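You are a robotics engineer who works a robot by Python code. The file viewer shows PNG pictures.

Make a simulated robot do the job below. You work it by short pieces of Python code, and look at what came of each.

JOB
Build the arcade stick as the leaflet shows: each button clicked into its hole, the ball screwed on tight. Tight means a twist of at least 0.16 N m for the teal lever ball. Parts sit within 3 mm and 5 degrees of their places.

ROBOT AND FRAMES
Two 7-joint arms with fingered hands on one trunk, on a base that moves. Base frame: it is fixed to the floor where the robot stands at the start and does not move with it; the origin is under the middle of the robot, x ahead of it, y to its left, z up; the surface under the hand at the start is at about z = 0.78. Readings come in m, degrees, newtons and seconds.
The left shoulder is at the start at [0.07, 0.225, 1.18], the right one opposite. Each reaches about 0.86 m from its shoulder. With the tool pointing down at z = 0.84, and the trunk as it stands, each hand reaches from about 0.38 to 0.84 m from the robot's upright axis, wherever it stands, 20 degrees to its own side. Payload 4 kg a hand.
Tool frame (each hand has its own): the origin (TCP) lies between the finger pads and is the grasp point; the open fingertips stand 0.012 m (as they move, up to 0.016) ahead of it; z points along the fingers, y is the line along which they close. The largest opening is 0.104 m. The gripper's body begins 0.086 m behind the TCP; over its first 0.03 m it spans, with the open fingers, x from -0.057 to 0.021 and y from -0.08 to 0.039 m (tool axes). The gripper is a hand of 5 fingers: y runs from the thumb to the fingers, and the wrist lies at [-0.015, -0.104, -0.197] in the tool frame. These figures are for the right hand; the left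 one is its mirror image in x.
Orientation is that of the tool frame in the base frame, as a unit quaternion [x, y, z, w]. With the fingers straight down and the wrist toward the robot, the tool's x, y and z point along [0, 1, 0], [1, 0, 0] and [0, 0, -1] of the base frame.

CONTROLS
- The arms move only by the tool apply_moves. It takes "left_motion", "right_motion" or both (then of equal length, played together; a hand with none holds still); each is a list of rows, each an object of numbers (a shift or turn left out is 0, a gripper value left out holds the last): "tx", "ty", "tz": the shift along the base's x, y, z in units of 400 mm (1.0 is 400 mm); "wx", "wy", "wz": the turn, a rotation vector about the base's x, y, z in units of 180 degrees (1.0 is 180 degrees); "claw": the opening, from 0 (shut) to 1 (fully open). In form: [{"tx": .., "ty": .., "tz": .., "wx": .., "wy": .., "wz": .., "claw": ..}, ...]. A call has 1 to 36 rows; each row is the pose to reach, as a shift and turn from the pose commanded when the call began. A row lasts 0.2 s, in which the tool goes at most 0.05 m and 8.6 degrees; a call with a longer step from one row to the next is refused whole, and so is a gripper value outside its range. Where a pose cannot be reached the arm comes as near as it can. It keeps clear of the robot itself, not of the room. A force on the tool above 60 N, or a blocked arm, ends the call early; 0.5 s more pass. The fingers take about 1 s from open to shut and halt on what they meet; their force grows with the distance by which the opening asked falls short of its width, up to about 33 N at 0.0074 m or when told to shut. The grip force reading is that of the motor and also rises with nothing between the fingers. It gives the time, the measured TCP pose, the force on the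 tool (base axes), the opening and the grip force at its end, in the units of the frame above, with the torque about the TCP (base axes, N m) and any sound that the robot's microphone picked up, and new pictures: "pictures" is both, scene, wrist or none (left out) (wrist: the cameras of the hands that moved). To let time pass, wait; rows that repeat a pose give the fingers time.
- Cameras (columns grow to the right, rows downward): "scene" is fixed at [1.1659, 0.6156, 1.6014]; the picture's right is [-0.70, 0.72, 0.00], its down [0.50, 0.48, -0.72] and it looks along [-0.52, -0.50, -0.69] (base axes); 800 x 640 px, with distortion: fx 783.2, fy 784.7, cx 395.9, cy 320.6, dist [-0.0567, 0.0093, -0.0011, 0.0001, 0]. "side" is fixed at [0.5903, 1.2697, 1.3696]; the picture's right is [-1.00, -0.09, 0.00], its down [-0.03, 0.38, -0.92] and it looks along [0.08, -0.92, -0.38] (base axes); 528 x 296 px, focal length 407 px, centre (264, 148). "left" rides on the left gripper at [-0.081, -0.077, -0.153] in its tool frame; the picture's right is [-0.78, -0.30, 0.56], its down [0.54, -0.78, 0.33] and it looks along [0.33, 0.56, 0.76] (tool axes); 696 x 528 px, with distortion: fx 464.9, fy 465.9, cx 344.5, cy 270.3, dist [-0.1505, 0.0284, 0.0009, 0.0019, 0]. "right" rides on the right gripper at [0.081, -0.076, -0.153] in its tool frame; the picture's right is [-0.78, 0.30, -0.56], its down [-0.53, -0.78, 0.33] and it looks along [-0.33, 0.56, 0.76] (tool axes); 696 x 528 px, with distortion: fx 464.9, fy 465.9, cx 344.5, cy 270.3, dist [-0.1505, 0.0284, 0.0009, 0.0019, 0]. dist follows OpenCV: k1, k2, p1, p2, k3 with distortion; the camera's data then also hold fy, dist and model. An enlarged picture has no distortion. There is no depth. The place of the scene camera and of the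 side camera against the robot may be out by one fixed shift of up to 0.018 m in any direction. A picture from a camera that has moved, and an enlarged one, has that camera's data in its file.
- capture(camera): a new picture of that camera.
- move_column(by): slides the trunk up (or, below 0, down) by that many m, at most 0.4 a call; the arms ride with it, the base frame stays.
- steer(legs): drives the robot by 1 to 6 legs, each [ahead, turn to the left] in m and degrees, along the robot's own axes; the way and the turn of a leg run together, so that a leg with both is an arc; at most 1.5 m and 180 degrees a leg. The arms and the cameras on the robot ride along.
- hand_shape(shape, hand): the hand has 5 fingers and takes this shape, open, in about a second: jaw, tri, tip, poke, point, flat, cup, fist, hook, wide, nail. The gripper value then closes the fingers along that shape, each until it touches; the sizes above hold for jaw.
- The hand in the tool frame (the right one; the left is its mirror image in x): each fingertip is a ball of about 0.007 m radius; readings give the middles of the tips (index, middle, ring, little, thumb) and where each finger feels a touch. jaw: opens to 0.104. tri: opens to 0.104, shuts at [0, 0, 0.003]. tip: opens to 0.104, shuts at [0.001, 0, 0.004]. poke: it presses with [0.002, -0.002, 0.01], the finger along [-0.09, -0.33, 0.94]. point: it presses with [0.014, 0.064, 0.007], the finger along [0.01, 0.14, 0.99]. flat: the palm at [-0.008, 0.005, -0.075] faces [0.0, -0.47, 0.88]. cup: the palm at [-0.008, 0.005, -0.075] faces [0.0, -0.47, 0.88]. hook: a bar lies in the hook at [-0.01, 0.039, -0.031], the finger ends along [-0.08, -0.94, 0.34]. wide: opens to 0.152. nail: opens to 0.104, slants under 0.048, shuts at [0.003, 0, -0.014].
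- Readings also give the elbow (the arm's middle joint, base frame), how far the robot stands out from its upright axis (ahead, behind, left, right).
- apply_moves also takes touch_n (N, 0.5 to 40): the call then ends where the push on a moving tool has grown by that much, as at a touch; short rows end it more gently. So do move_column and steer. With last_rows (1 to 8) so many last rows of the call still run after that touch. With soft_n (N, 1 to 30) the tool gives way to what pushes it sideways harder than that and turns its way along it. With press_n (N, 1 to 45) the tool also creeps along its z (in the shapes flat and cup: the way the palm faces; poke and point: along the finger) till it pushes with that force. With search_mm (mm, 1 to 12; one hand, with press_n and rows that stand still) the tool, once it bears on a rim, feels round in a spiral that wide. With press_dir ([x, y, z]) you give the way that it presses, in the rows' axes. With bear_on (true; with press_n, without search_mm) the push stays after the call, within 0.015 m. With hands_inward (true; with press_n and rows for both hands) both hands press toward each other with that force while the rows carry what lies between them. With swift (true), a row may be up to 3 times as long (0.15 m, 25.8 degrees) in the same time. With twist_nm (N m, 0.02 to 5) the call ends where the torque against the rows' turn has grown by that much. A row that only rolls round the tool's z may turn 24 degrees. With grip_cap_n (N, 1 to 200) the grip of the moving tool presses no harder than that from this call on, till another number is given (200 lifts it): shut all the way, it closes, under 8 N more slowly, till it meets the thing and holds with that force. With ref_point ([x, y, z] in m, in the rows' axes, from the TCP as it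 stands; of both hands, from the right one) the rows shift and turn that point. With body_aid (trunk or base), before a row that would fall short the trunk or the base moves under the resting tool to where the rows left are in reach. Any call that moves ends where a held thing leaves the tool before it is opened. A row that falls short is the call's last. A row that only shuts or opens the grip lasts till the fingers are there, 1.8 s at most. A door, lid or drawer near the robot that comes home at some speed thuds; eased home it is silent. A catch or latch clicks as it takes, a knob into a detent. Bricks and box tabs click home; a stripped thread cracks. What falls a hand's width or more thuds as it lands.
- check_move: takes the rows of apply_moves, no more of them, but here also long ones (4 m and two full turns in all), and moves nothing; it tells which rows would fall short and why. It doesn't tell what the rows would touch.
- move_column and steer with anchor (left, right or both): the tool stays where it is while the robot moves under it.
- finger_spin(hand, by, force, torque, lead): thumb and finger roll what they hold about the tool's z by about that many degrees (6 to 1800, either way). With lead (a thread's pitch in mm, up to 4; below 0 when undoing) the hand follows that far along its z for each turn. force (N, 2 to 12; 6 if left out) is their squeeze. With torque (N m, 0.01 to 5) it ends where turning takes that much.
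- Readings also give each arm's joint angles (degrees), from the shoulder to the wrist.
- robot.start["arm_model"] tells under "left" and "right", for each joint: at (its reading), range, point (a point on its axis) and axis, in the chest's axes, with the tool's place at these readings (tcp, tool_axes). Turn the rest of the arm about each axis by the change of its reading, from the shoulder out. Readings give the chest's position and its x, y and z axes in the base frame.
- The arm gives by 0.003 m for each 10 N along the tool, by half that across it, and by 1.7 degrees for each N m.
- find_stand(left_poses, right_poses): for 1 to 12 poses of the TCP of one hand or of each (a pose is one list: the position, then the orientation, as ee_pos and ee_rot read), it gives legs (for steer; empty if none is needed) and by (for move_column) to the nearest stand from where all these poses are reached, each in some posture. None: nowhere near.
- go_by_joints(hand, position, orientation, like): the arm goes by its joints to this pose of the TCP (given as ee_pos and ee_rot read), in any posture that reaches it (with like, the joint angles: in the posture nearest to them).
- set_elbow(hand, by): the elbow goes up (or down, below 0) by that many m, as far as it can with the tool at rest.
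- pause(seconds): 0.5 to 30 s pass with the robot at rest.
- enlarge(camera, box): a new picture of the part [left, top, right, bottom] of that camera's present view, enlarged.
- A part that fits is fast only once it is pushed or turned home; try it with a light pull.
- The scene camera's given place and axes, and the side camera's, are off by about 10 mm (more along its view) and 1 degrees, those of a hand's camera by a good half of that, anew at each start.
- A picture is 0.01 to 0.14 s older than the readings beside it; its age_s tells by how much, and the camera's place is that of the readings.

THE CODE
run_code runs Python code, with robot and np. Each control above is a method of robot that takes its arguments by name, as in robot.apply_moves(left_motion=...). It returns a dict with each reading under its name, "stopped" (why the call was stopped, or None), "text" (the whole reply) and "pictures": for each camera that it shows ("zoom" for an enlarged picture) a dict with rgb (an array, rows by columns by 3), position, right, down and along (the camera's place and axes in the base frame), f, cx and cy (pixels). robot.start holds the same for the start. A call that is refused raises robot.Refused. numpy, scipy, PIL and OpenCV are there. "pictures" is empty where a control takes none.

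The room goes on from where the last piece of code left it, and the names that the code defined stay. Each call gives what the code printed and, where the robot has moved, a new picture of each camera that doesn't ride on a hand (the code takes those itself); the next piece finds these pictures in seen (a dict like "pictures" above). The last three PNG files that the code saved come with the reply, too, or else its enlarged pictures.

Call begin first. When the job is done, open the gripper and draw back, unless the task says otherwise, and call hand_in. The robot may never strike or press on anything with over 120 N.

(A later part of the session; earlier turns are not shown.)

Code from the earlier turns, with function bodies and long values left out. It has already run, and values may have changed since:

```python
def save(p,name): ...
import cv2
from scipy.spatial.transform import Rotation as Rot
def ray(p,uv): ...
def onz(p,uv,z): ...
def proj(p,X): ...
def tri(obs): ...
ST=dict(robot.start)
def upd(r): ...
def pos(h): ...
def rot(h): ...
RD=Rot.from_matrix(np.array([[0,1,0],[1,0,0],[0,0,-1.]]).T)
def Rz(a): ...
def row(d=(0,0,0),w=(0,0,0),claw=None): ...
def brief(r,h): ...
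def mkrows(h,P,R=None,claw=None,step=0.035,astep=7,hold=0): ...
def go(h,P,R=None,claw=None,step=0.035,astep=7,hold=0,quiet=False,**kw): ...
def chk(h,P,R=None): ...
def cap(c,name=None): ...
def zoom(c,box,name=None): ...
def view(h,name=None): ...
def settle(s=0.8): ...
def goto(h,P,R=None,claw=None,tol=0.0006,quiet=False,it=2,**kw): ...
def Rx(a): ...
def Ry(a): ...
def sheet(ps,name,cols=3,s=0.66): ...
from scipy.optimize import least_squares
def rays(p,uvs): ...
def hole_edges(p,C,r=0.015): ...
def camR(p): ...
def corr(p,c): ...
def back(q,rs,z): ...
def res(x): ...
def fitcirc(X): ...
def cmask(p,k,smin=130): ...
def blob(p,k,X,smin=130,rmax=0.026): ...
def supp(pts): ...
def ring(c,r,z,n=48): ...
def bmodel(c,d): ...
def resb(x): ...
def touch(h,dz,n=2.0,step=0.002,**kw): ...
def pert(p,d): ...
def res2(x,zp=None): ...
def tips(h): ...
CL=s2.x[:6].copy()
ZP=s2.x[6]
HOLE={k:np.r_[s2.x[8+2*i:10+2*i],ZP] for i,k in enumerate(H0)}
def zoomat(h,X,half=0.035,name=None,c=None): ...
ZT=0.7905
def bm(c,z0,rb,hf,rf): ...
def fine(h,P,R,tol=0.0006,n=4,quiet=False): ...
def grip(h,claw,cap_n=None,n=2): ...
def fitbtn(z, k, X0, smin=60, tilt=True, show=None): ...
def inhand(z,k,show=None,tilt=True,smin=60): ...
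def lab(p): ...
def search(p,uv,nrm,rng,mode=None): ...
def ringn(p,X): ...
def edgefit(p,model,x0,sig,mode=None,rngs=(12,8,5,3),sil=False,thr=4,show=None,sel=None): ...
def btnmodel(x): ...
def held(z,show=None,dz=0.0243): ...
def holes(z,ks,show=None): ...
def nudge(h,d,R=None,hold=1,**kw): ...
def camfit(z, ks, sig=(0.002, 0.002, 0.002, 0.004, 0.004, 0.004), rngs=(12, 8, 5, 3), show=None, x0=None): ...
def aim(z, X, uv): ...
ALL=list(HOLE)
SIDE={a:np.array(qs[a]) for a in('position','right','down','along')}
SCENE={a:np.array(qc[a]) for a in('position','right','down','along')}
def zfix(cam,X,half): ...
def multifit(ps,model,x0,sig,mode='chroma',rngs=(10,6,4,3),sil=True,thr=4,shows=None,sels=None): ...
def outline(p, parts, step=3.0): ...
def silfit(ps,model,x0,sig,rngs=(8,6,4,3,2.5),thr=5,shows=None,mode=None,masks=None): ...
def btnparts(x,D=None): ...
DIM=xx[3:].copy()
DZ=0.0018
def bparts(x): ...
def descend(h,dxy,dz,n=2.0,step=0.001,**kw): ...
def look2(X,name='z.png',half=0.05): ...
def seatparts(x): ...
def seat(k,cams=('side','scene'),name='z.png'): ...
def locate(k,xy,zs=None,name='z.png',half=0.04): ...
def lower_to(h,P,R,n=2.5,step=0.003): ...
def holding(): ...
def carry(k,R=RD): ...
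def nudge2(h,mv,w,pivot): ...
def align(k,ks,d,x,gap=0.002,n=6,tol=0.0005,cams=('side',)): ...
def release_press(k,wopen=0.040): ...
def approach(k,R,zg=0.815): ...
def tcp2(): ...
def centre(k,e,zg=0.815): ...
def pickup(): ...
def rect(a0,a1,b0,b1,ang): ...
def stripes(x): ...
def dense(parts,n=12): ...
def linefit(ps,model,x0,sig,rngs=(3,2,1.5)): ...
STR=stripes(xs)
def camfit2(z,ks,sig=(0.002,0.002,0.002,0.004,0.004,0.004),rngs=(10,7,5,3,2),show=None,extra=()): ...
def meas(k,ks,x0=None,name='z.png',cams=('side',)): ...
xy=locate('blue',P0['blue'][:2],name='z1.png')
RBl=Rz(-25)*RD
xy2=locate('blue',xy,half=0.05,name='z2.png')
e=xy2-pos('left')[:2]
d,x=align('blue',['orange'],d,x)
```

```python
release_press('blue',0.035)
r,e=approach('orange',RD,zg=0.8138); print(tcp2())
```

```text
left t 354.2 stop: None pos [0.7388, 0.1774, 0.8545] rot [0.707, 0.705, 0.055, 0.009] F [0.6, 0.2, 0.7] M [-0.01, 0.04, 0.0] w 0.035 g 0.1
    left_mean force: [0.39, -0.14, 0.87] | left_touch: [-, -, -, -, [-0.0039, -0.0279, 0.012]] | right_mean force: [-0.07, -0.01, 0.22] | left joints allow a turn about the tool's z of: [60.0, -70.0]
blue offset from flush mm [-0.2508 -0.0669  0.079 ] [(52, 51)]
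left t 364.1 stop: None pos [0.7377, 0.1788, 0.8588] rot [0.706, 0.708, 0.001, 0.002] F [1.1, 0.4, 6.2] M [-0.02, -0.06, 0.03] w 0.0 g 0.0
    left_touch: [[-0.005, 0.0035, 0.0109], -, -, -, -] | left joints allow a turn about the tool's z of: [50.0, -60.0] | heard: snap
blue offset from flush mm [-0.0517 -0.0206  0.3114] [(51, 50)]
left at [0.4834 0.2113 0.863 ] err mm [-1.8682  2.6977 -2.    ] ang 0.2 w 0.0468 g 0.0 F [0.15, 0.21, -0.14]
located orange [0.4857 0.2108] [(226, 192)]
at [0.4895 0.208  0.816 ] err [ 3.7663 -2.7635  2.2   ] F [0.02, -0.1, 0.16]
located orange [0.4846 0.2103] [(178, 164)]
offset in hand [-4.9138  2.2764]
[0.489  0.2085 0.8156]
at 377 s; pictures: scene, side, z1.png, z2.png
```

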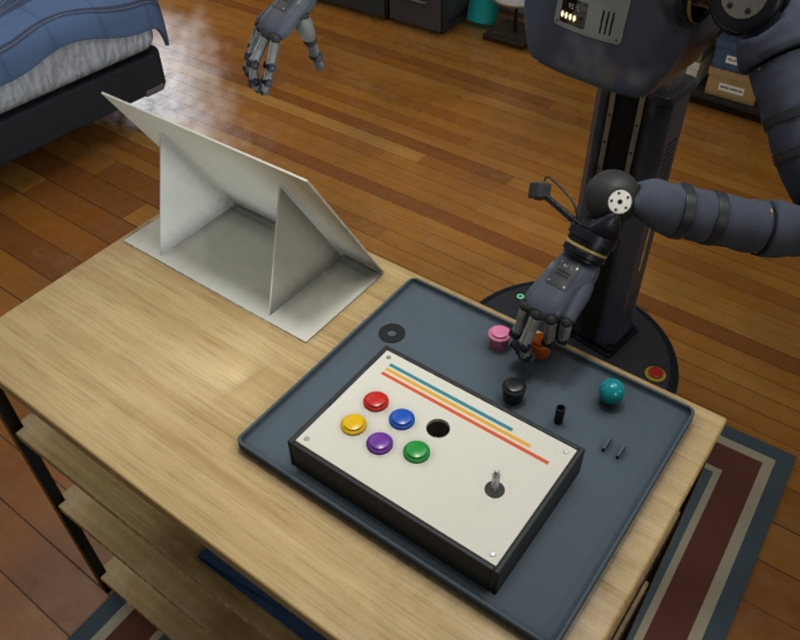

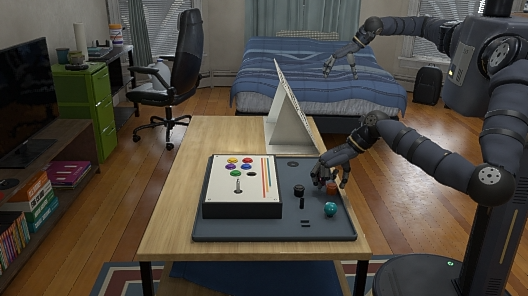

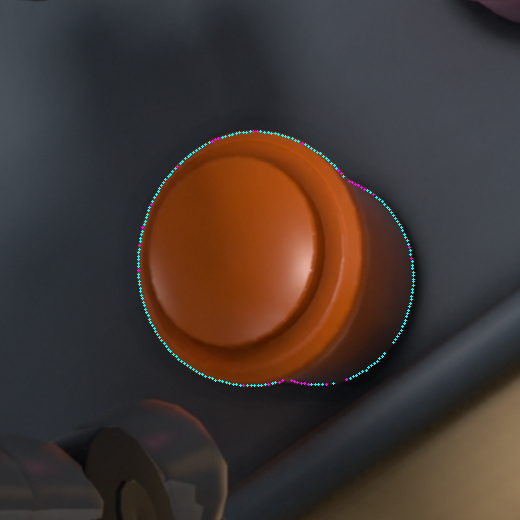

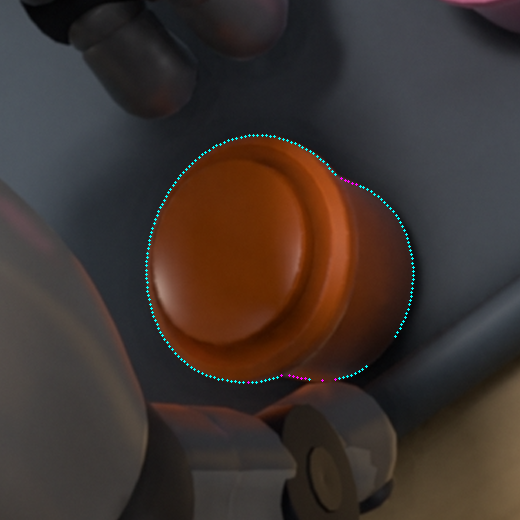

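```python
nudge('left',[-0.004,0.002,-0.003],touch_n=3)
xy2=locate('orange',np.array([0.485,0.2103]),half=0.05,name='z2.png'); e=xy2-pos('left')[:2]; t=tcp2(); print(e*1000,t)
if np.linalg.norm(e)>0.002 or abs(t[2]-0.8127)>0.0012:
    nudge('left',[e[0]*0.7,e[1]*0.7,0.8127-t[2]]); print(tcp2())
pickup(); carry('orange')
BOX=[225,285,696,528]
cap('left','l.png')
```

```text
located orange [0.4856 0.2097] [(161, 147)]
[ 0.1544 -1.0482] [0.4853 0.2108 0.813 ]
left t 379.3 stop: None pos [0.4855, 0.2106, 0.8131] rot [0.708, 0.706, 0.0, 0.001] F [0.1, 0.4, -0.1] M [0.0, -0.01, -0.01] w 0.0262 g 10.4
    left_mean force: [0.01, 0.13, -0.19] | left_touch: [[-0.0058, 0.0149, 0.0013], [0.0066, 0.0158, 0.0024], -, -, [-0.0007, -0.0155, 0.0002]] | right_mean force: [-0.02, -0.18, 0.08] | left joints allow a turn about the tool's z of: [220.0, -50.0]
[[-0.0095, 0.0191, 0.0029], [0.0085, 0.0187, 0.0028], [0.0246, -0.007, -0.0613], [0.0362, -0.0083, -0.0661], [-0.0004, -0.0193, 0.0016]]
[[-0.0061, 0.0144, 0.0009], [0.0062, 0.0141, 0.0016], None, None, [-0.0011, -0.0149, 0.0001]] 0.0259 [[-0.0095, 0.0191, 0.0029], [0.0085, 0.0187, 0.0028], [0.0249, -0.0058, -0.0644], [0.0357, -0.0053, -0.0703], [-0.0008, -0.0189, 0.0012]]
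[[-0.0056, 0.0151, 0.001], [0.0068, 0.016, 0.0021], None, None, [-0.0005, -0.0145, 0.0001]] 0.0259
at 387 s; pictures: scene, side, z2.png, l.png
```

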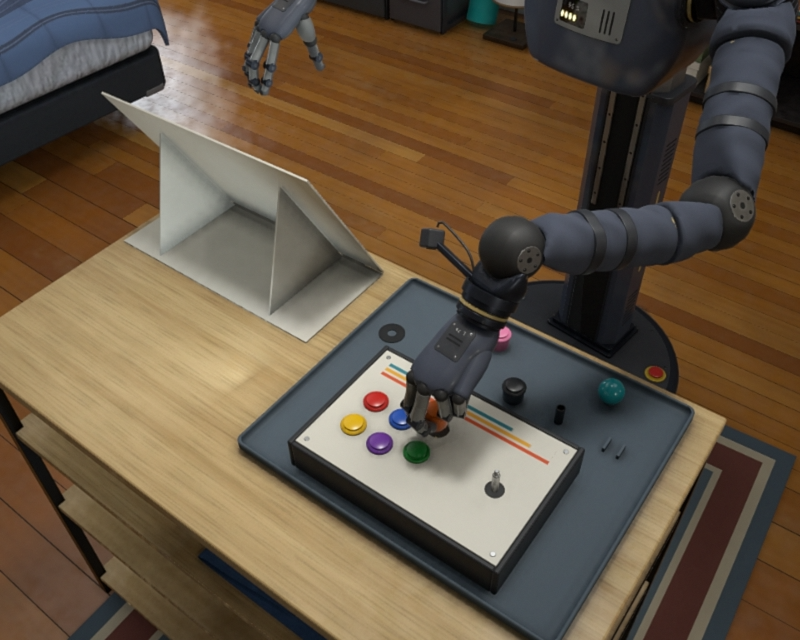

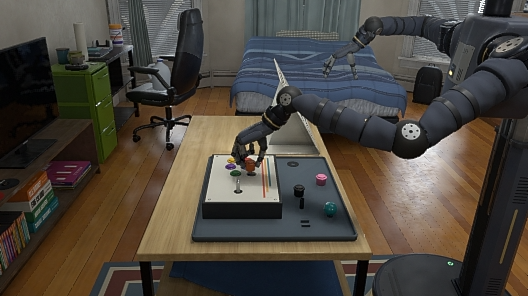

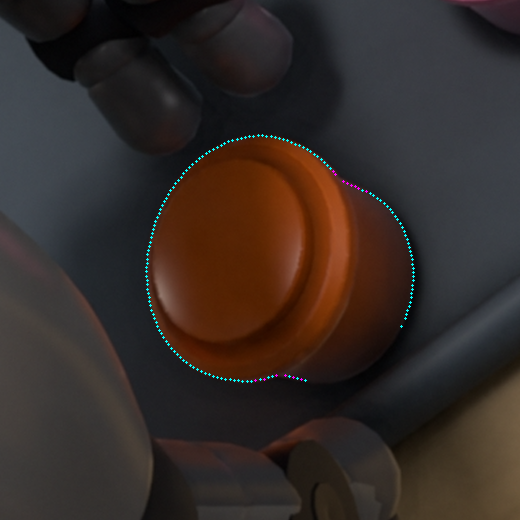

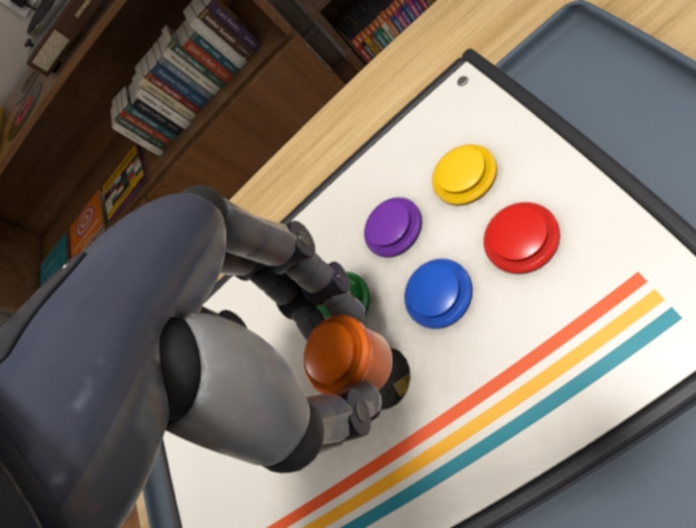

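```python
def camfit3(z,seated,sig=(0.002,0.002,0.002,0.004,0.004,0.004),rngs=(10,7,5,3,2),show=None,useStr=True):
    A=[];Nn=[];kind=[]
    if useStr:
      for X in STR:
        for i in range(4):
            e=X[(i+1)%4]-X[i]; L=np.linalg.norm(e); t=np.linspace(0.2,0.8,7) if L<0.02 else np.linspace(0.01,0.99,40)
            P=X[i]+e*t[:,None]; uv=proj(z,P); tt=proj(z,P+e/L*0.0005)-uv; tt/=np.linalg.norm(tt,axis=1)[:,None]; n=np.c_[tt[:,1],-tt[:,0]]
            n*=np.sign(np.sum(n*(proj(z,P+np.cross(e/L,[0,0,1])*0.0005)-uv),1))[:,None]; A.append(P);Nn.append(n);kind+=[0]*len(t)
    for k in seated:
        parts=seatparts(np.r_[HOLE[k][:2],ZP-DZ-DIM[2]+0.0003,0,0]); i,j,t,n=outline(z,parts,step=5); M=np.vstack(parts); A.append(M[i]*(1-t)+M[j]*t); Nn.append(n); kind+=[1]*len(n)
    A=np.vstack(A);n=np.vstack(Nn);kind=np.array(kind); H,W=z['rgb'].shape[:2]; uv=proj(z,A); vis=(uv[:,0]>0)&(uv[:,0]<W)&(uv[:,1]>0)&(uv[:,1]<H); A,n,kind=A[vis],n[vis],kind[vis]
    C=A.mean(0); tr=lambda x,P:Rot.from_rotvec(x[3:]).apply(P-C)+C+x[:3]; x=np.zeros(6); sig=np.array(sig)
    for rng in rngs:
        uv=proj(z,tr(x,A)); d1,s1,k1=search(z,uv,n,rng); d0,s0,k0=search(z,uv,n,rng,'chroma')
        d=np.where(kind==1,d1,d0); k=np.where(kind==1,k1&(s1>5),k0&(s0>6)); tg=uv+n*d[:,None]; cs=max(0.6,rng/4)
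        rr=lambda x:np.sum((proj(z,tr(x,A[k]))-tg[k])*n[k],1)
        x=least_squares(lambda x:np.r_[(lambda e:np.sign(e)*cs*np.sqrt(np.log1p((e/cs)**2))/1.2)(rr(x)),x/sig],x,x_scale=sig).x
    e=rr(x); info=(int(k.sum()),int((abs(e)<0.8).sum()))
    if show is not None:
        for a,ee in zip(proj(z,tr(x,A[k])),e): cv2.circle(show,(int(round(a[0])),int(round(a[1]))),1,(0,255,255) if abs(ee)<0.8 else (255,0,255),-1)
    R=Rot.from_rotvec(x[3:]).inv(); q=dict(z); q['position']=R.apply(np.array(z['position'])-C-x[:3])+C
    for a in('right','down','along'): q[a]=R.apply(np.array(z[a]))
    print('camfit3',x[:3]*1000,np.degrees(x[3:]),info); return q,x
BOX=[260,220,660,522]
def meas(k,ks,x0=None,name='z.png',cams=('side',)):
    z=corr(zoom('left',BOX),CL); z['tcp']=pos('left'); z['R']=rot('left'); im=z['rgb'].copy()
    q,xc=camfit3(z,ks,show=im)
    z2=corr(zoom('left',[270,290,450,426]),CL)
    for a in('position','right','down','along'): z2[a]=q[a]
    ps=[z2]+[zfix(c,HOLE[k]+[0,0,0.005],0.03) for c in cams]
    if x0 is None: x0=np.r_[z['tcp']+z['R'].apply([0,-0.001,0.020]),0,0]
    sh=[]; x,info=silfit(ps,bparts,x0,[0.003,0.003,0.003,0.1,0.1],shows=sh,rngs=(14,9,6,4,3,2.5))
    d=HOLE[k]-x[:3]; print('delta',d*1000,'tilt',np.degrees(x[3:]),info,'tcp',pos('left'),'F',ST.get('left_mean force'))
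    sheet(sh,name,cols=len(sh),s=1); save(im,'z0.png'); return d,x
d,x=meas('orange',['blue','red'])
d,x=align('orange',['blue','red'],d,x)
```

```text
camfit3 [ 1.1532 -0.4973  0.1925] [-0.0891 -0.0387 -0.0122] (335, 310)
delta [ -4.493    1.2164 -11.9011] tilt [-0.9629  0.0054] [(245, 190), (69, 39)] tcp [0.7207 0.2198 0.8728] F [-0.36, 0.13, -0.22]
camfit3 [-0.5689 -1.1025  0.7419] [-0.1343 -0.0492  0.126 ] (341, 307)
delta [-0.03   -0.5883 -4.5485] tilt [-0.6062  0.2141] [(247, 196), (64, 32)] tcp [0.7174 0.2212 0.8659] F [0.58, 0.14, -0.16]
camfit3 [0.1021 0.0102 0.659 ] [-0.1248 -0.0746  0.0796] (340, 306)
delta [ 0.7606  0.6003 -2.0918] tilt [-0.6281  0.2436] [(241, 193), (61, 25)] tcp [0.7155 0.2194 0.863 ] F [0.18, 0.32, -0.08]
camfit3 [-0.544  -0.3117  0.7899] [-0.1409 -0.029   0.0352] (336, 312)
delta [-0.5441 -0.4714 -1.52  ] tilt [-0.6838  0.1353] [(244, 194), (59, 31)] tcp [0.717  0.2216 0.8622] F [-0.1, -0.29, -0.33]
camfit3 [-0.6049 -0.2468  0.7993] [-0.151  -0.0835  0.0289] (338, 317)
delta [-0.2234  0.09   -1.649 ] tilt [0.295  0.5514] [(248, 194), (64, 23)] tcp [0.7166 0.2218 0.8623] F [0.15, -0.03, -0.32]
at 392 s; pictures: scene, side, z.png, z0.png
```

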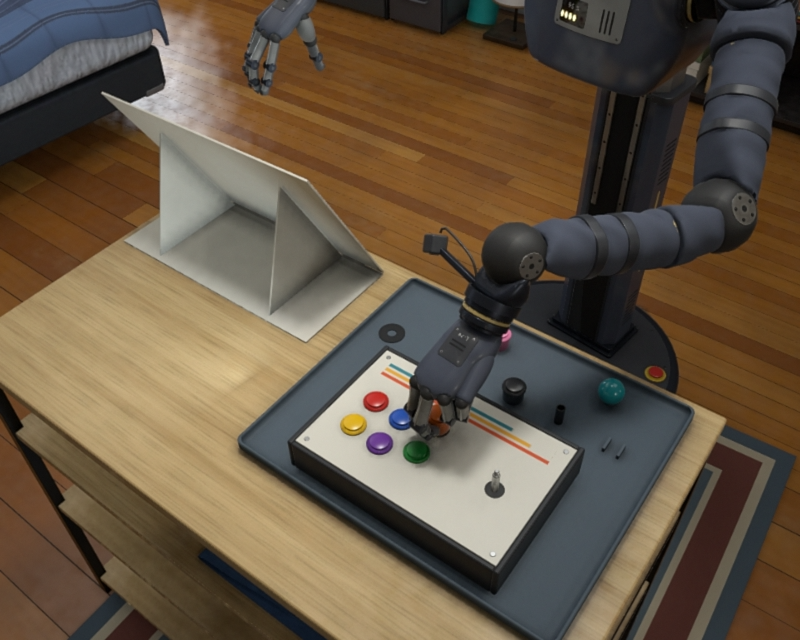

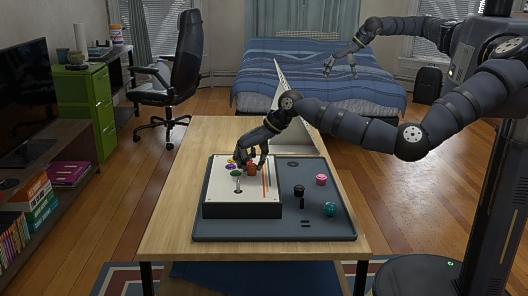

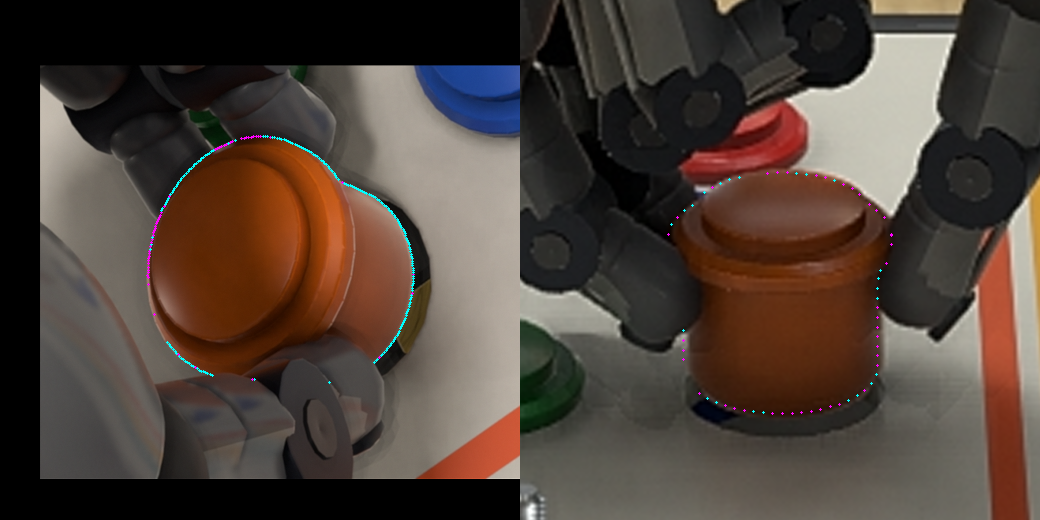

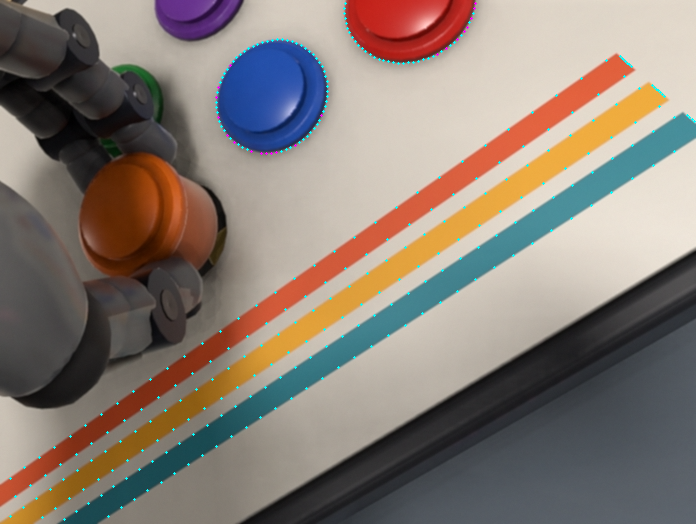

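```python
r=descend('left',d[:2]*0.5,-0.007)
print(pos('left'),ST['left_mean force'])
look2(HOLE['orange']+[0,0,0.008],half=0.04);
```

```text
left t 394.1 stop: None pos [0.7169, 0.2215, 0.8574] rot [0.705, 0.709, 0.002, -0.001] F [0.6, 0.2, 1.0] M [0.0, -0.01, 0.03] w 0.0229 g 10.0
    left_touch: [[-0.0073, 0.0142, 0.0025], [0.0071, 0.0147, 0.0024], -, -, [-0.0011, -0.0138, -0.0008]] | left joints allow a turn about the tool's z of: [60.0, -80.0]
[0.7169 0.2215 0.8573] [0.5, 0.39, 1.55]
at 395 s; pictures: scene, side, z.png
```

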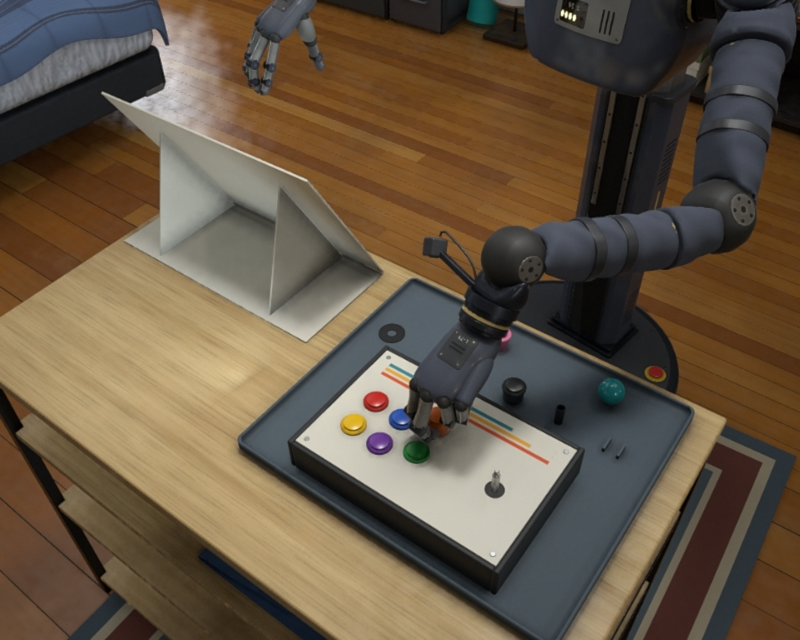

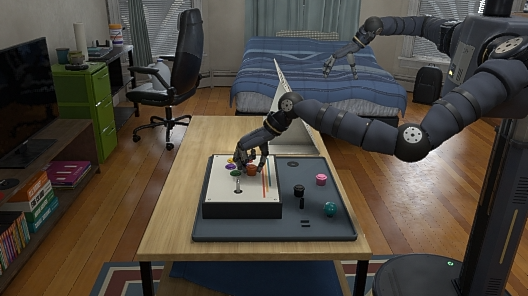

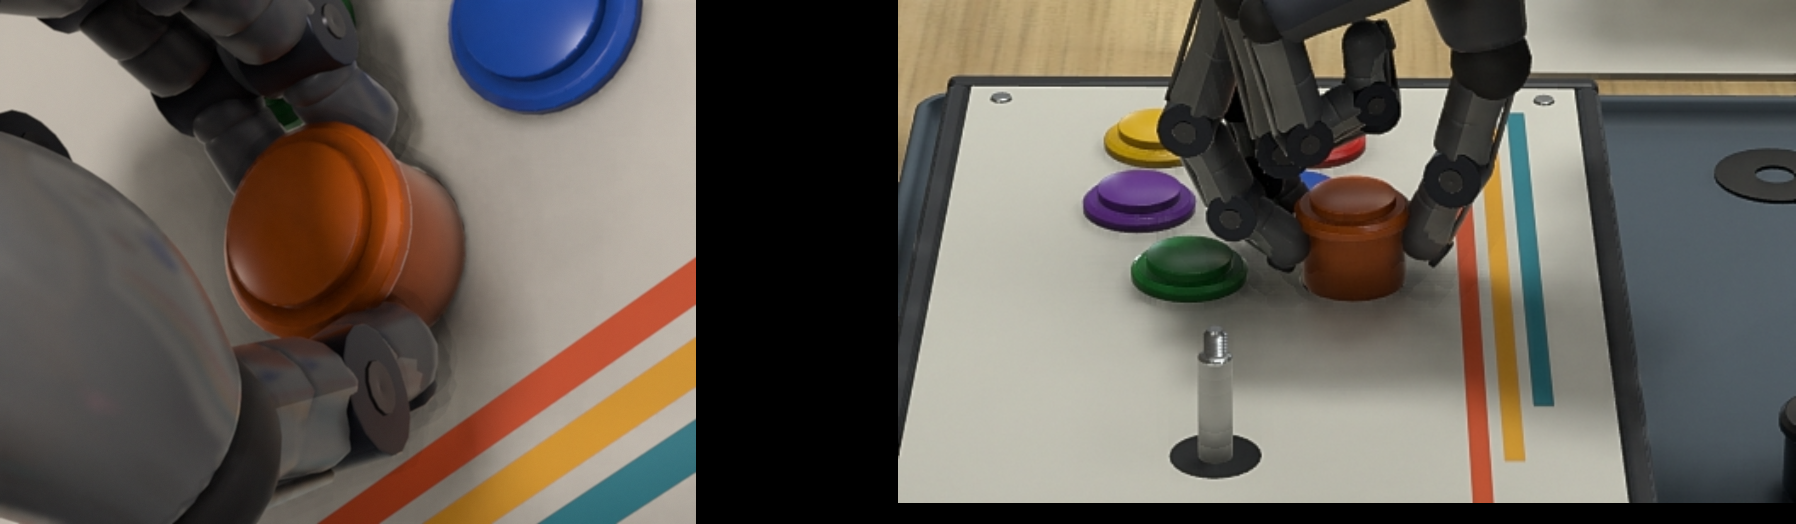

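```python
r=descend('left',[0.0004,0.0003],-0.002,n=2.5,step=0.0007)
print(pos('left'),ST['left_mean force'])
look2(HOLE['orange']+[0,0,0.008],half=0.04);
```

```text
left t 395.7 stop: None pos [0.7182, 0.221, 0.8543] rot [0.705, 0.709, 0.002, -0.002] F [0.7, -0.1, -0.1] M [0.01, -0.01, -0.01] w 0.0228 g 9.9
    left_touch: [[-0.0064, 0.0156, 0.0019], [0.0071, 0.0134, 0.0024], -, -, [-0.0008, -0.0134, -0.0004]] | left joints allow a turn about the tool's z of: [60.0, -80.0]
[0.7183 0.2209 0.8544] [0.19, -0.39, -0.06]
at 396 s; pictures: scene, side, z.png
```

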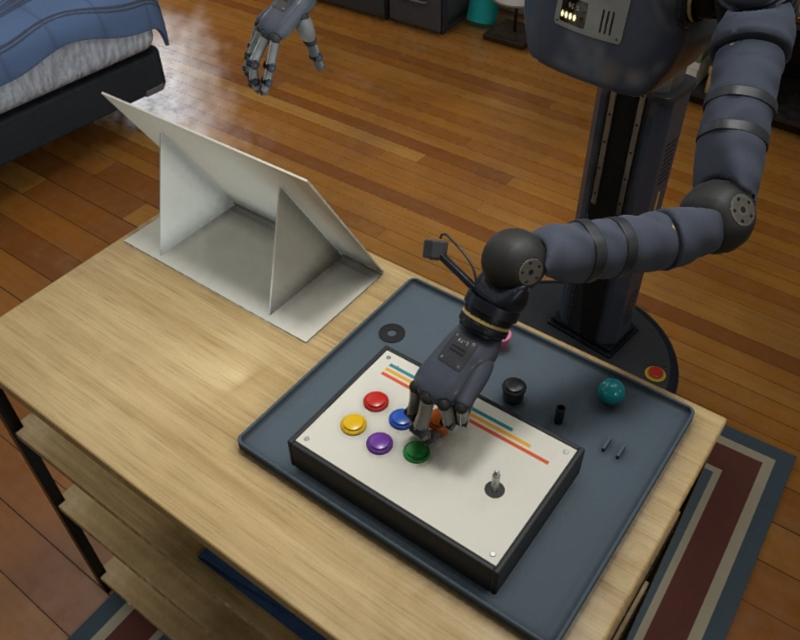

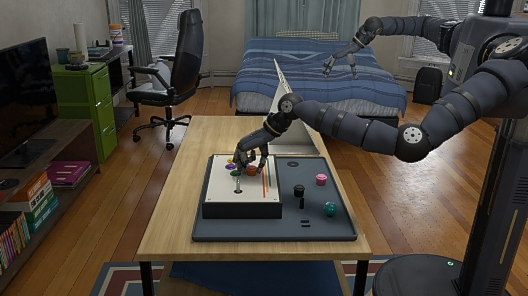

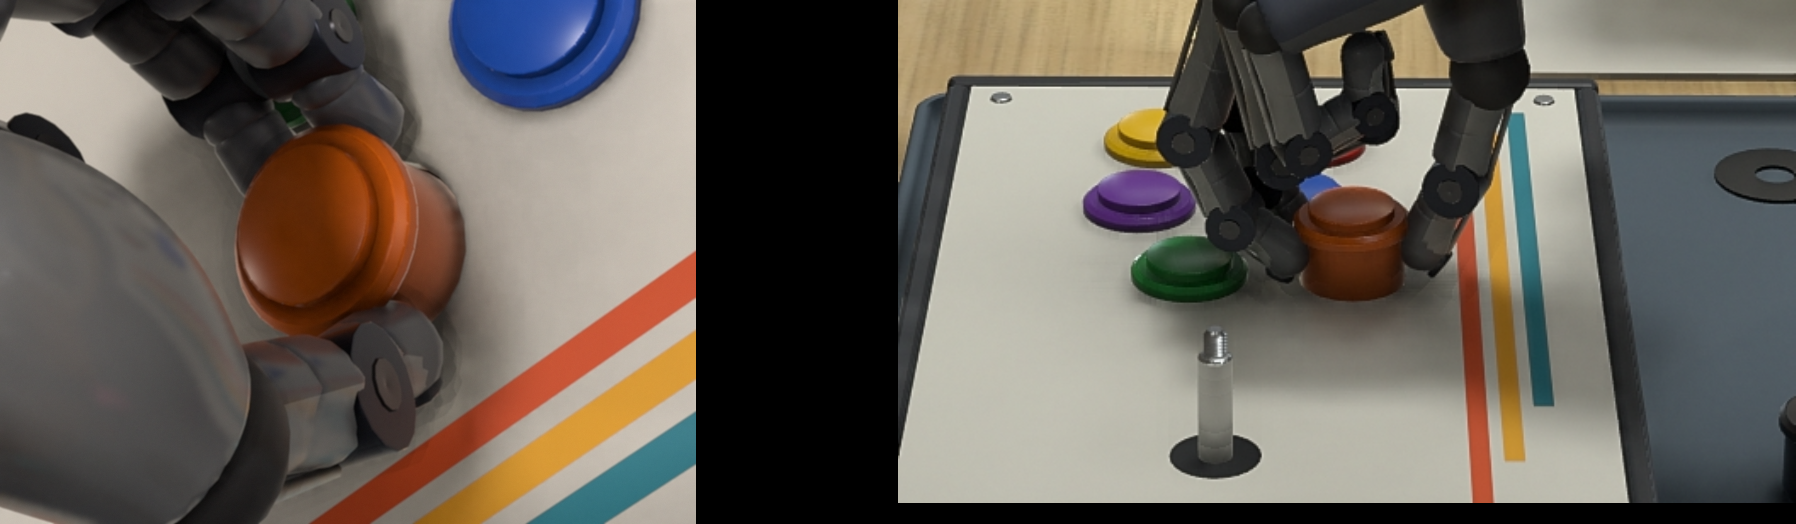

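```python
release_press('orange',0.035)
upd(robot.hand_shape(shape='tip',hand='left'))
go('left',[0.72,0.25,0.94],RD,claw=0.03/0.104,quiet=True)
goto('left',[0.725,0.36,0.935],RD,it=0)
LV=np.array([0.7428,0.3278,0.86])
p=cap('left','l.png')
zl=zoomat('left',LV,0.03); s_=zfix('side',LV,0.03); c_=zfix('scene',LV,0.03)
sheet([zl,cv2.resize(s_['rgb'],None,fx=1.7,fy=1.7),cv2.resize(c_['rgb'],None,fx=0.82,fy=0.82)],'z.png',cols=3,s=0.8)
```

```text
left t 397.7 stop: None pos [0.7184, 0.221, 0.8546] rot [0.705, 0.709, 0.002, -0.002] F [0.2, 0.1, -0.4] M [0.01, -0.02, -0.01] w 0.0348 g 0.1
    left_mean force: [-0.18, 0.24, -0.11] | right_mean force: [0.07, -0.06, 0.06] | left joints allow a turn about the tool's z of: [60.0, -80.0]
orange offset from flush mm [-0.1878 -0.0374  0.1583] [(58, 58)]
left t 407.3 stop: None pos [0.7191, 0.2206, 0.8591] rot [0.707, 0.707, 0.001, 0.005] F [0.4, 1.8, 7.2] M [-0.01, -0.03, 0.03] w 0.0 g 0.0
    left_touch: [[-0.0045, 0.0015, 0.0101], -, -, -, -] | left joints allow a turn about the tool's z of: [60.0, -80.0] | heard: snap
orange offset from flush mm [-0.0803 -0.0453  0.2946] [(58, 58)]
left at [0.7256 0.3598 0.9353] err mm [ 0.6 -0.2  0.3] ang 0.23 w 0.0292 g 0.1 F [-0.17, 0.1, 0.02]
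at 415 s; pictures: scene, side, z1.png, z2.png, l.png
```

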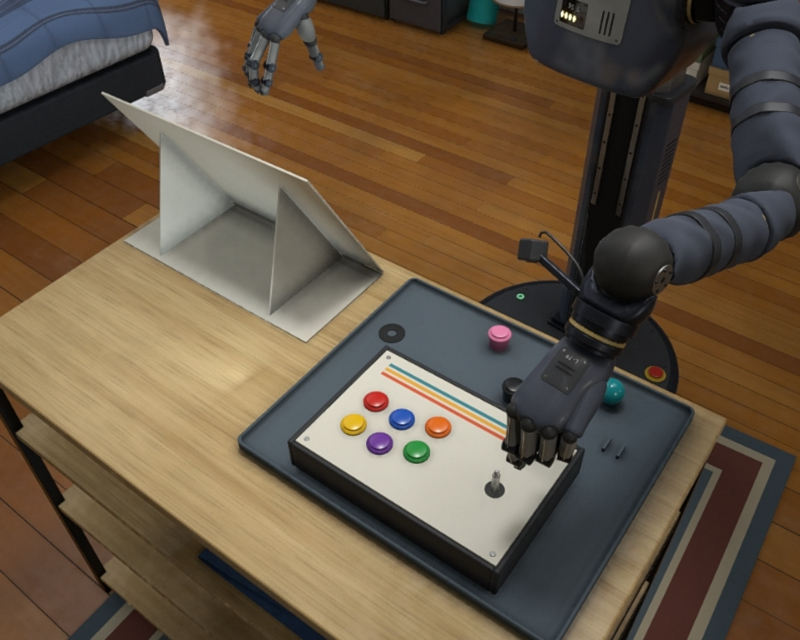

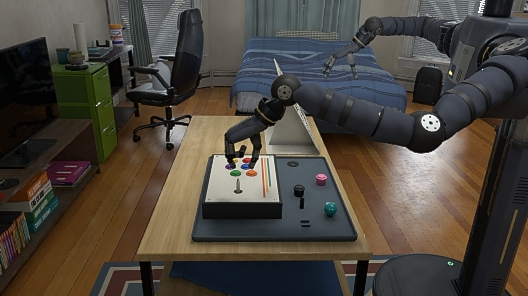

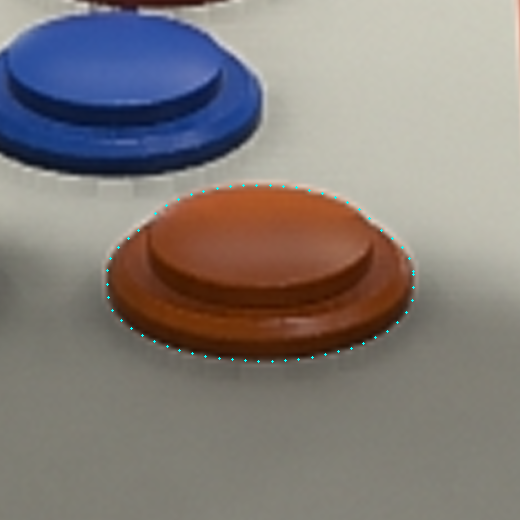

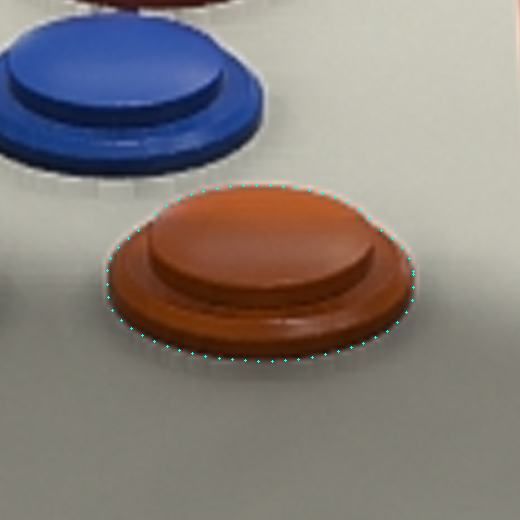

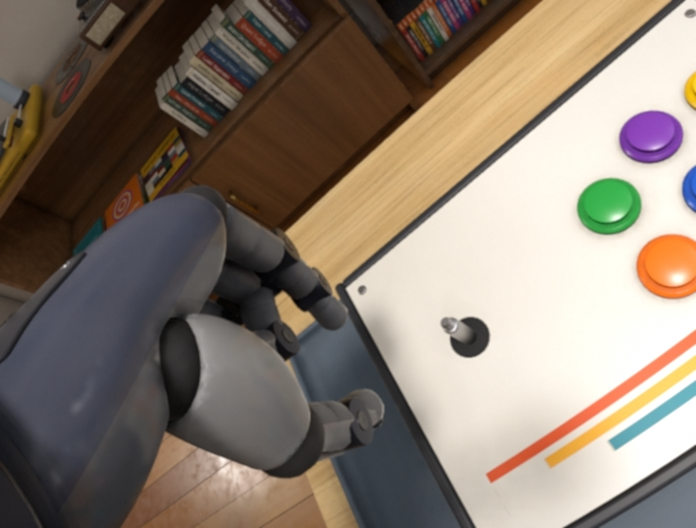

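View /workdir/runs/start0/z.png

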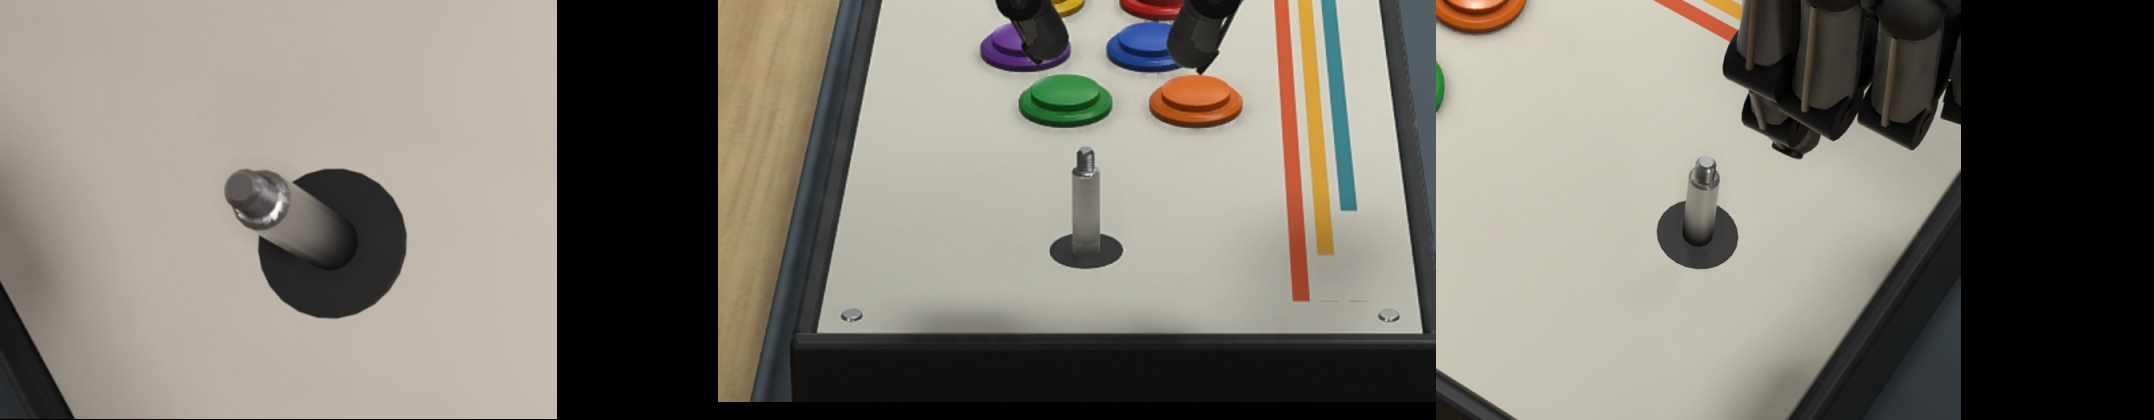

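```python
zz=corr(zoom('left',[380,170,696,500]),CL); im=zz['rgb'].copy(); q,_=camfit3(zz,['green','orange'],show=im)
for a in('position','right','down','along'): zl[a]=q[a]
def disc(ps,x0):
    return silfit(ps,lambda x:[ring(x[:2],x[2],ZP,64)],x0,[0.003,0.003,0.002],rngs=(14,8,5,3,2))
xd,info=disc([zl],[0.743,0.329,0.012]); print('hand',xd,info)
print('side',disc([s_],xd)); print('scene',disc([c_],xd))
# re-fit the fixed cameras with all the landmarks
zsw=zoom('side',[195,150,295,206]); zsw.update(SIDE); qs,_=camfit3(zsw,ALL,sig=(0.003,0.003,0.003,0.01,0.01,0.01),rngs=(5,3,2,2))
zcw=zoom('scene',[330,350,570,520]); zcw.update(SCENE); qc,_=camfit3(zcw,ALL,sig=(0.003,0.003,0.003,0.01,0.01,0.01),rngs=(5,3,2,2))
SIDE={a:np.array(qs[a]) for a in SIDE}; SCENE={a:np.array(qc[a]) for a in SCENE}; s_.update(SIDE); c_.update(SCENE)
print('side',disc([s_],xd)); print('scene',disc([c_],xd))
def shaft(x):
    c=x[:2]; rs,h1,rt,h2=x[2:6]
    return [np.r_[ring(c,rs,ZP+0.012,32),ring(c,rs,ZP+h1-0.001,32),ring(c,rs-0.001,ZP+h1,32)],np.r_[ring(c,rt,ZP+h1,32),ring(c,rt,ZP+h2-0.001,32),ring(c,rt-0.001,ZP+h2,32)]]
sh=[]; xsf,info=silfit([zl,s_,c_],shaft,np.r_[xd[:2],0.0045,0.029,0.003,0.037],[0.001,0.001,0.001,0.003,0.001,0.003],shows=sh,rngs=(10,6,4,3,2)); print(xsf,info); sheet(sh,'z.png',cols=3,s=1)
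SL=np.array([0.5711,0.304,0.805]); s2_=zfix('side',SL,0.03); c2_=zfix('scene',SL,0.03)
sh=[]; xsl,info=silfit([s2_,c2_],lambda x:[np.r_[ring(x[:2],x[2],x[4],32),ring(x[:2],x[2],x[4]+x[3],32)]],[0.5711,0.304,0.006,0.027,ZT],[0.003,0.003,0.001,0.003,0.002],shows=sh,rngs=(14,8,6,4,3,2)); print(xsl,info); sheet(sh,'z2.png',cols=2,s=1)
```

```text
camfit3 [ 0.2066  0.0779 -0.6195] [-0.0605  0.0021  0.0891] (262, 240)
hand [0.7429 0.3289 0.0122] [(14, 8)]
side (array([0.7398, 0.3257, 0.0119]), [(38, 38)])
scene (array([0.7397, 0.3265, 0.0119]), [(106, 105)])
camfit3 [-0.6956  2.694   1.655 ] [0.1732 0.1502 0.009 ] (420, 409)
camfit3 [0.6249 0.4169 1.6132] [-0.0113  0.4044 -0.0783] (532, 512)
side (array([0.74  , 0.3264, 0.0118]), [(38, 38)])
scene (array([0.7397, 0.3267, 0.0118]), [(106, 106)])
[0.7424 0.3287 0.0044 0.029  0.0043 0.0348] [(11, 7), (7, 3), (69, 57)]
Traceback (most recent call last):
  File "code31", line 34, in silfit
    x=least_squares(fun,x,x_scale=sig).x
      ~~~~~~~~~~~~~^^^^^^^^^^^^^^^^^^^
  File "code31", line 33, in fun
    e=np.concatenate(rr(x)); return np.r_[np.sign(e)*cs*np.sqrt(np.log1p((e/cs)**2))/1.2,(x-x0)/sig]
                     ~~^^^
  File "code31", line 30, in rr
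    M=np.vstack(model(x)); return [np.sum((proj(p,M[i]*(1-t)+M[j]*t)-tg)*n,1) for p,i,j,t,tg,n in D]
                                           ~~~~^^^^^^^^^^^^^^^^^^^^^
  File "code2", line 23, in proj
    return cv2.projectPoints(c,np.zeros(3),np.zeros(3),K,d)[0][:,0]
           ~~~~~~~~~~~~~~~~~~~~~~~~~~~~~~~~~~~~~~~~~~~~~~~~~~~^^^^^
TypeError: 'NoneType' object is not subscriptable
at 415 s; pictures: z.png
```

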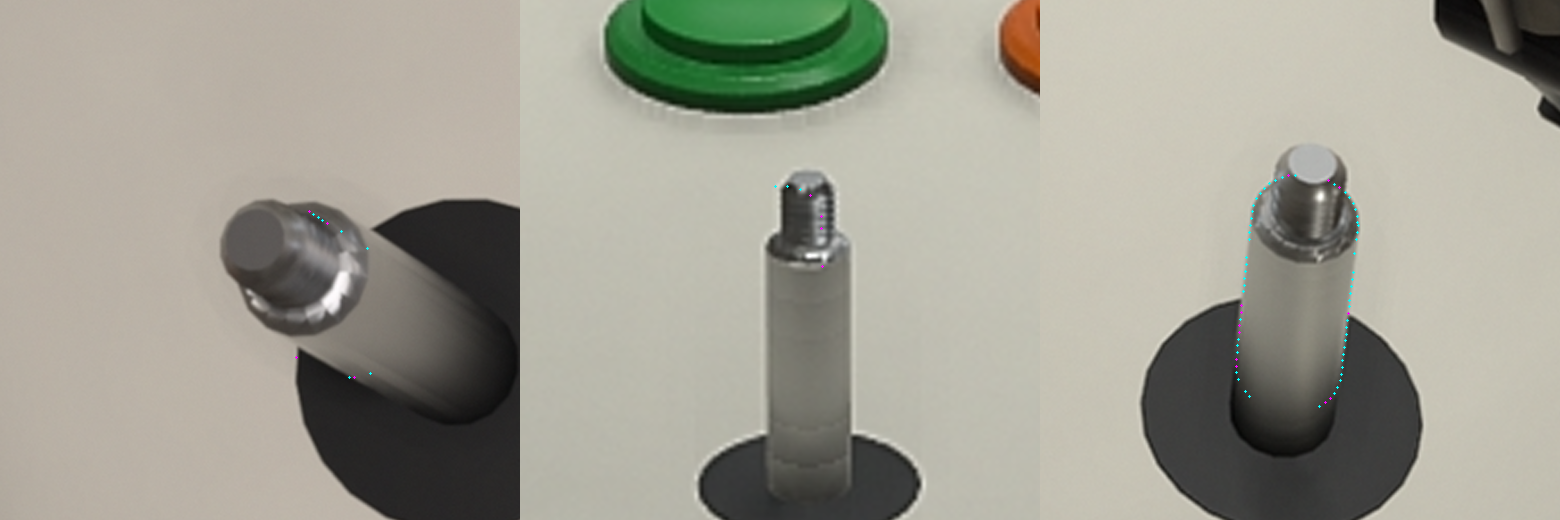

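```python
xd,info=disc([zl],[0.740,0.3265,0.012]); print('hand',xd,info)
xd3,info=silfit([zl,s_,c_],lambda x:[ring(x[:2],x[2],ZP+x[3],64)],[0.740,0.3265,0.012,0],[0.003,0.003,0.002,0.002],rngs=(8,5,3,2)); print(xd3,info)
sh=[]; xsf,info=silfit([zl,s_,c_],shaft,np.r_[xd3[:2],0.0045,0.030,0.003,0.038],[0.001,0.001,0.001,0.003,0.001,0.003],shows=sh,rngs=(12,8,6,4,3,2)); print(xsf,info); sheet(sh,'z.png',cols=3,s=1)
print(proj(s2_,SL),proj(c2_,SL)); sheet([cv2.resize(s2_['rgb'],None,fx=1.7,fy=1.7),c2_],'z2.png',cols=2,s=1)
```

```text
hand [0.7401 0.3263 0.0118] [(176, 171)]
[0.7401 0.3263 0.0118 0.    ] [(177, 171), (38, 38), (36, 23)]
[0.74   0.3262 0.0045 0.0295 0.0029 0.0364] [(87, 71), (39, 38), (16, 8)]
[[264.6064 147.3504]] [[398.2728 316.5461]]
at 415 s; pictures: z.png, z2.png
```

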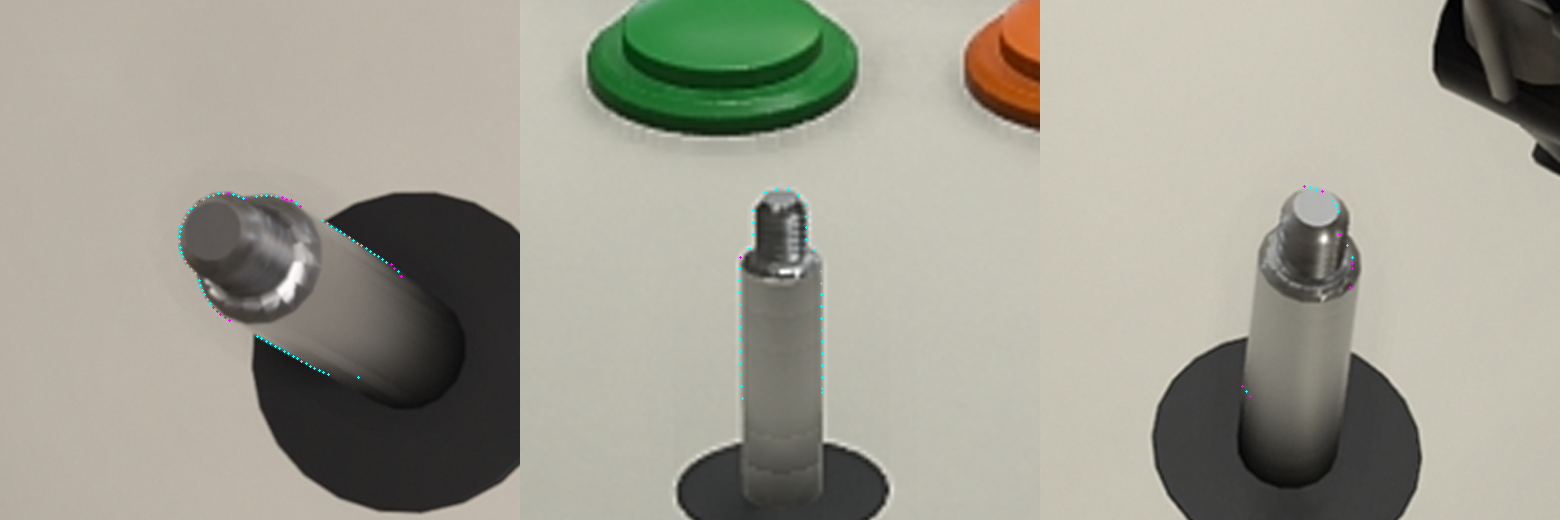

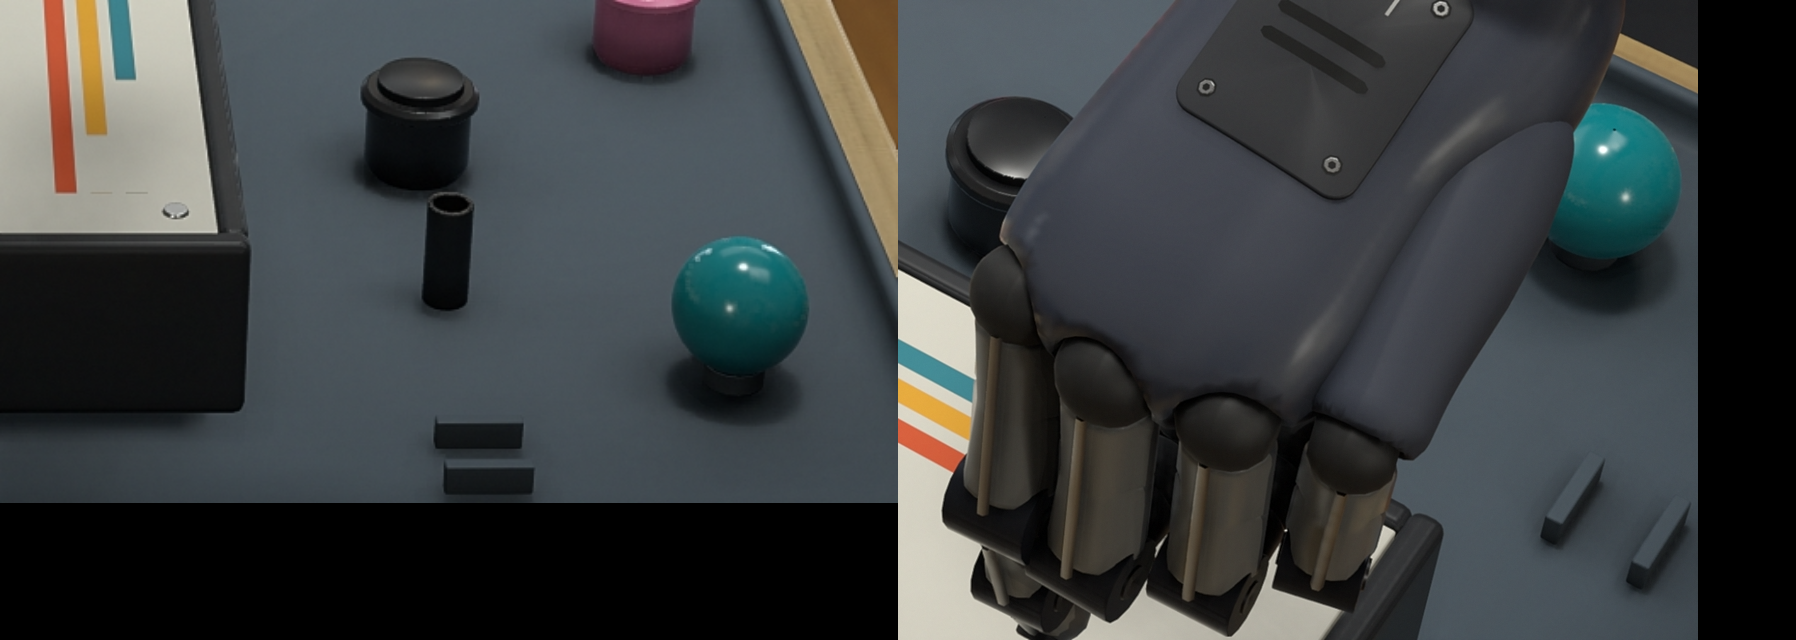

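```python
LV=np.r_[0.7401,0.3263,ZP]; SHAFT=xsf.copy()
upd(robot.hand_shape(shape='tri',hand='left'))
RS=Rz(-15)*RD
go('left',[0.58,0.31,0.93],RS,claw=0.028/0.104,quiet=True)
goto('left',[0.571,0.304,0.865],RS,it=0,step=0.02)
def tube(x,r,h):
    R=Rot.from_rotvec([x[3],x[4],0]); return [R.apply(np.r_[ring([0,0],r,0,40),ring([0,0],r,h,40)])+x[:3]]
zs1=zoomat('left',SL,0.025); s2_=zfix('side',SL,0.03)
sh=[]; xa,info=silfit([s2_],lambda x:tube(np.r_[x[:2],ZT,0,0],x[2],x[3]),[0.5711,0.304,0.006,0.028],[0.004,0.004,0.001,0.003],shows=sh,rngs=(14,8,6,4,3,2),thr=3); print(xa,info)
xb,info=silfit([zs1],lambda x:tube(np.r_[x[:2],ZT,0,0],xa[2],xa[3]),[0.5711,0.304],[0.004,0.004],shows=sh,rngs=(30,20,14,8,6,4,3),thr=2); print(xb,info)
sheet(sh,'z.png',cols=2,s=1)
```

```text
left at [0.5724 0.3049 0.8628] err mm [ 1.4  0.9 -2.2] ang 0.49 w 0.0283 g 0.0 F [0.0, 0.0, -0.12]
[0.5719 0.3039 0.006  0.0278] [(58, 58)]
[0.5701 0.3032] [(166, 110)]
at 419 s; pictures: scene, side, z.png
```

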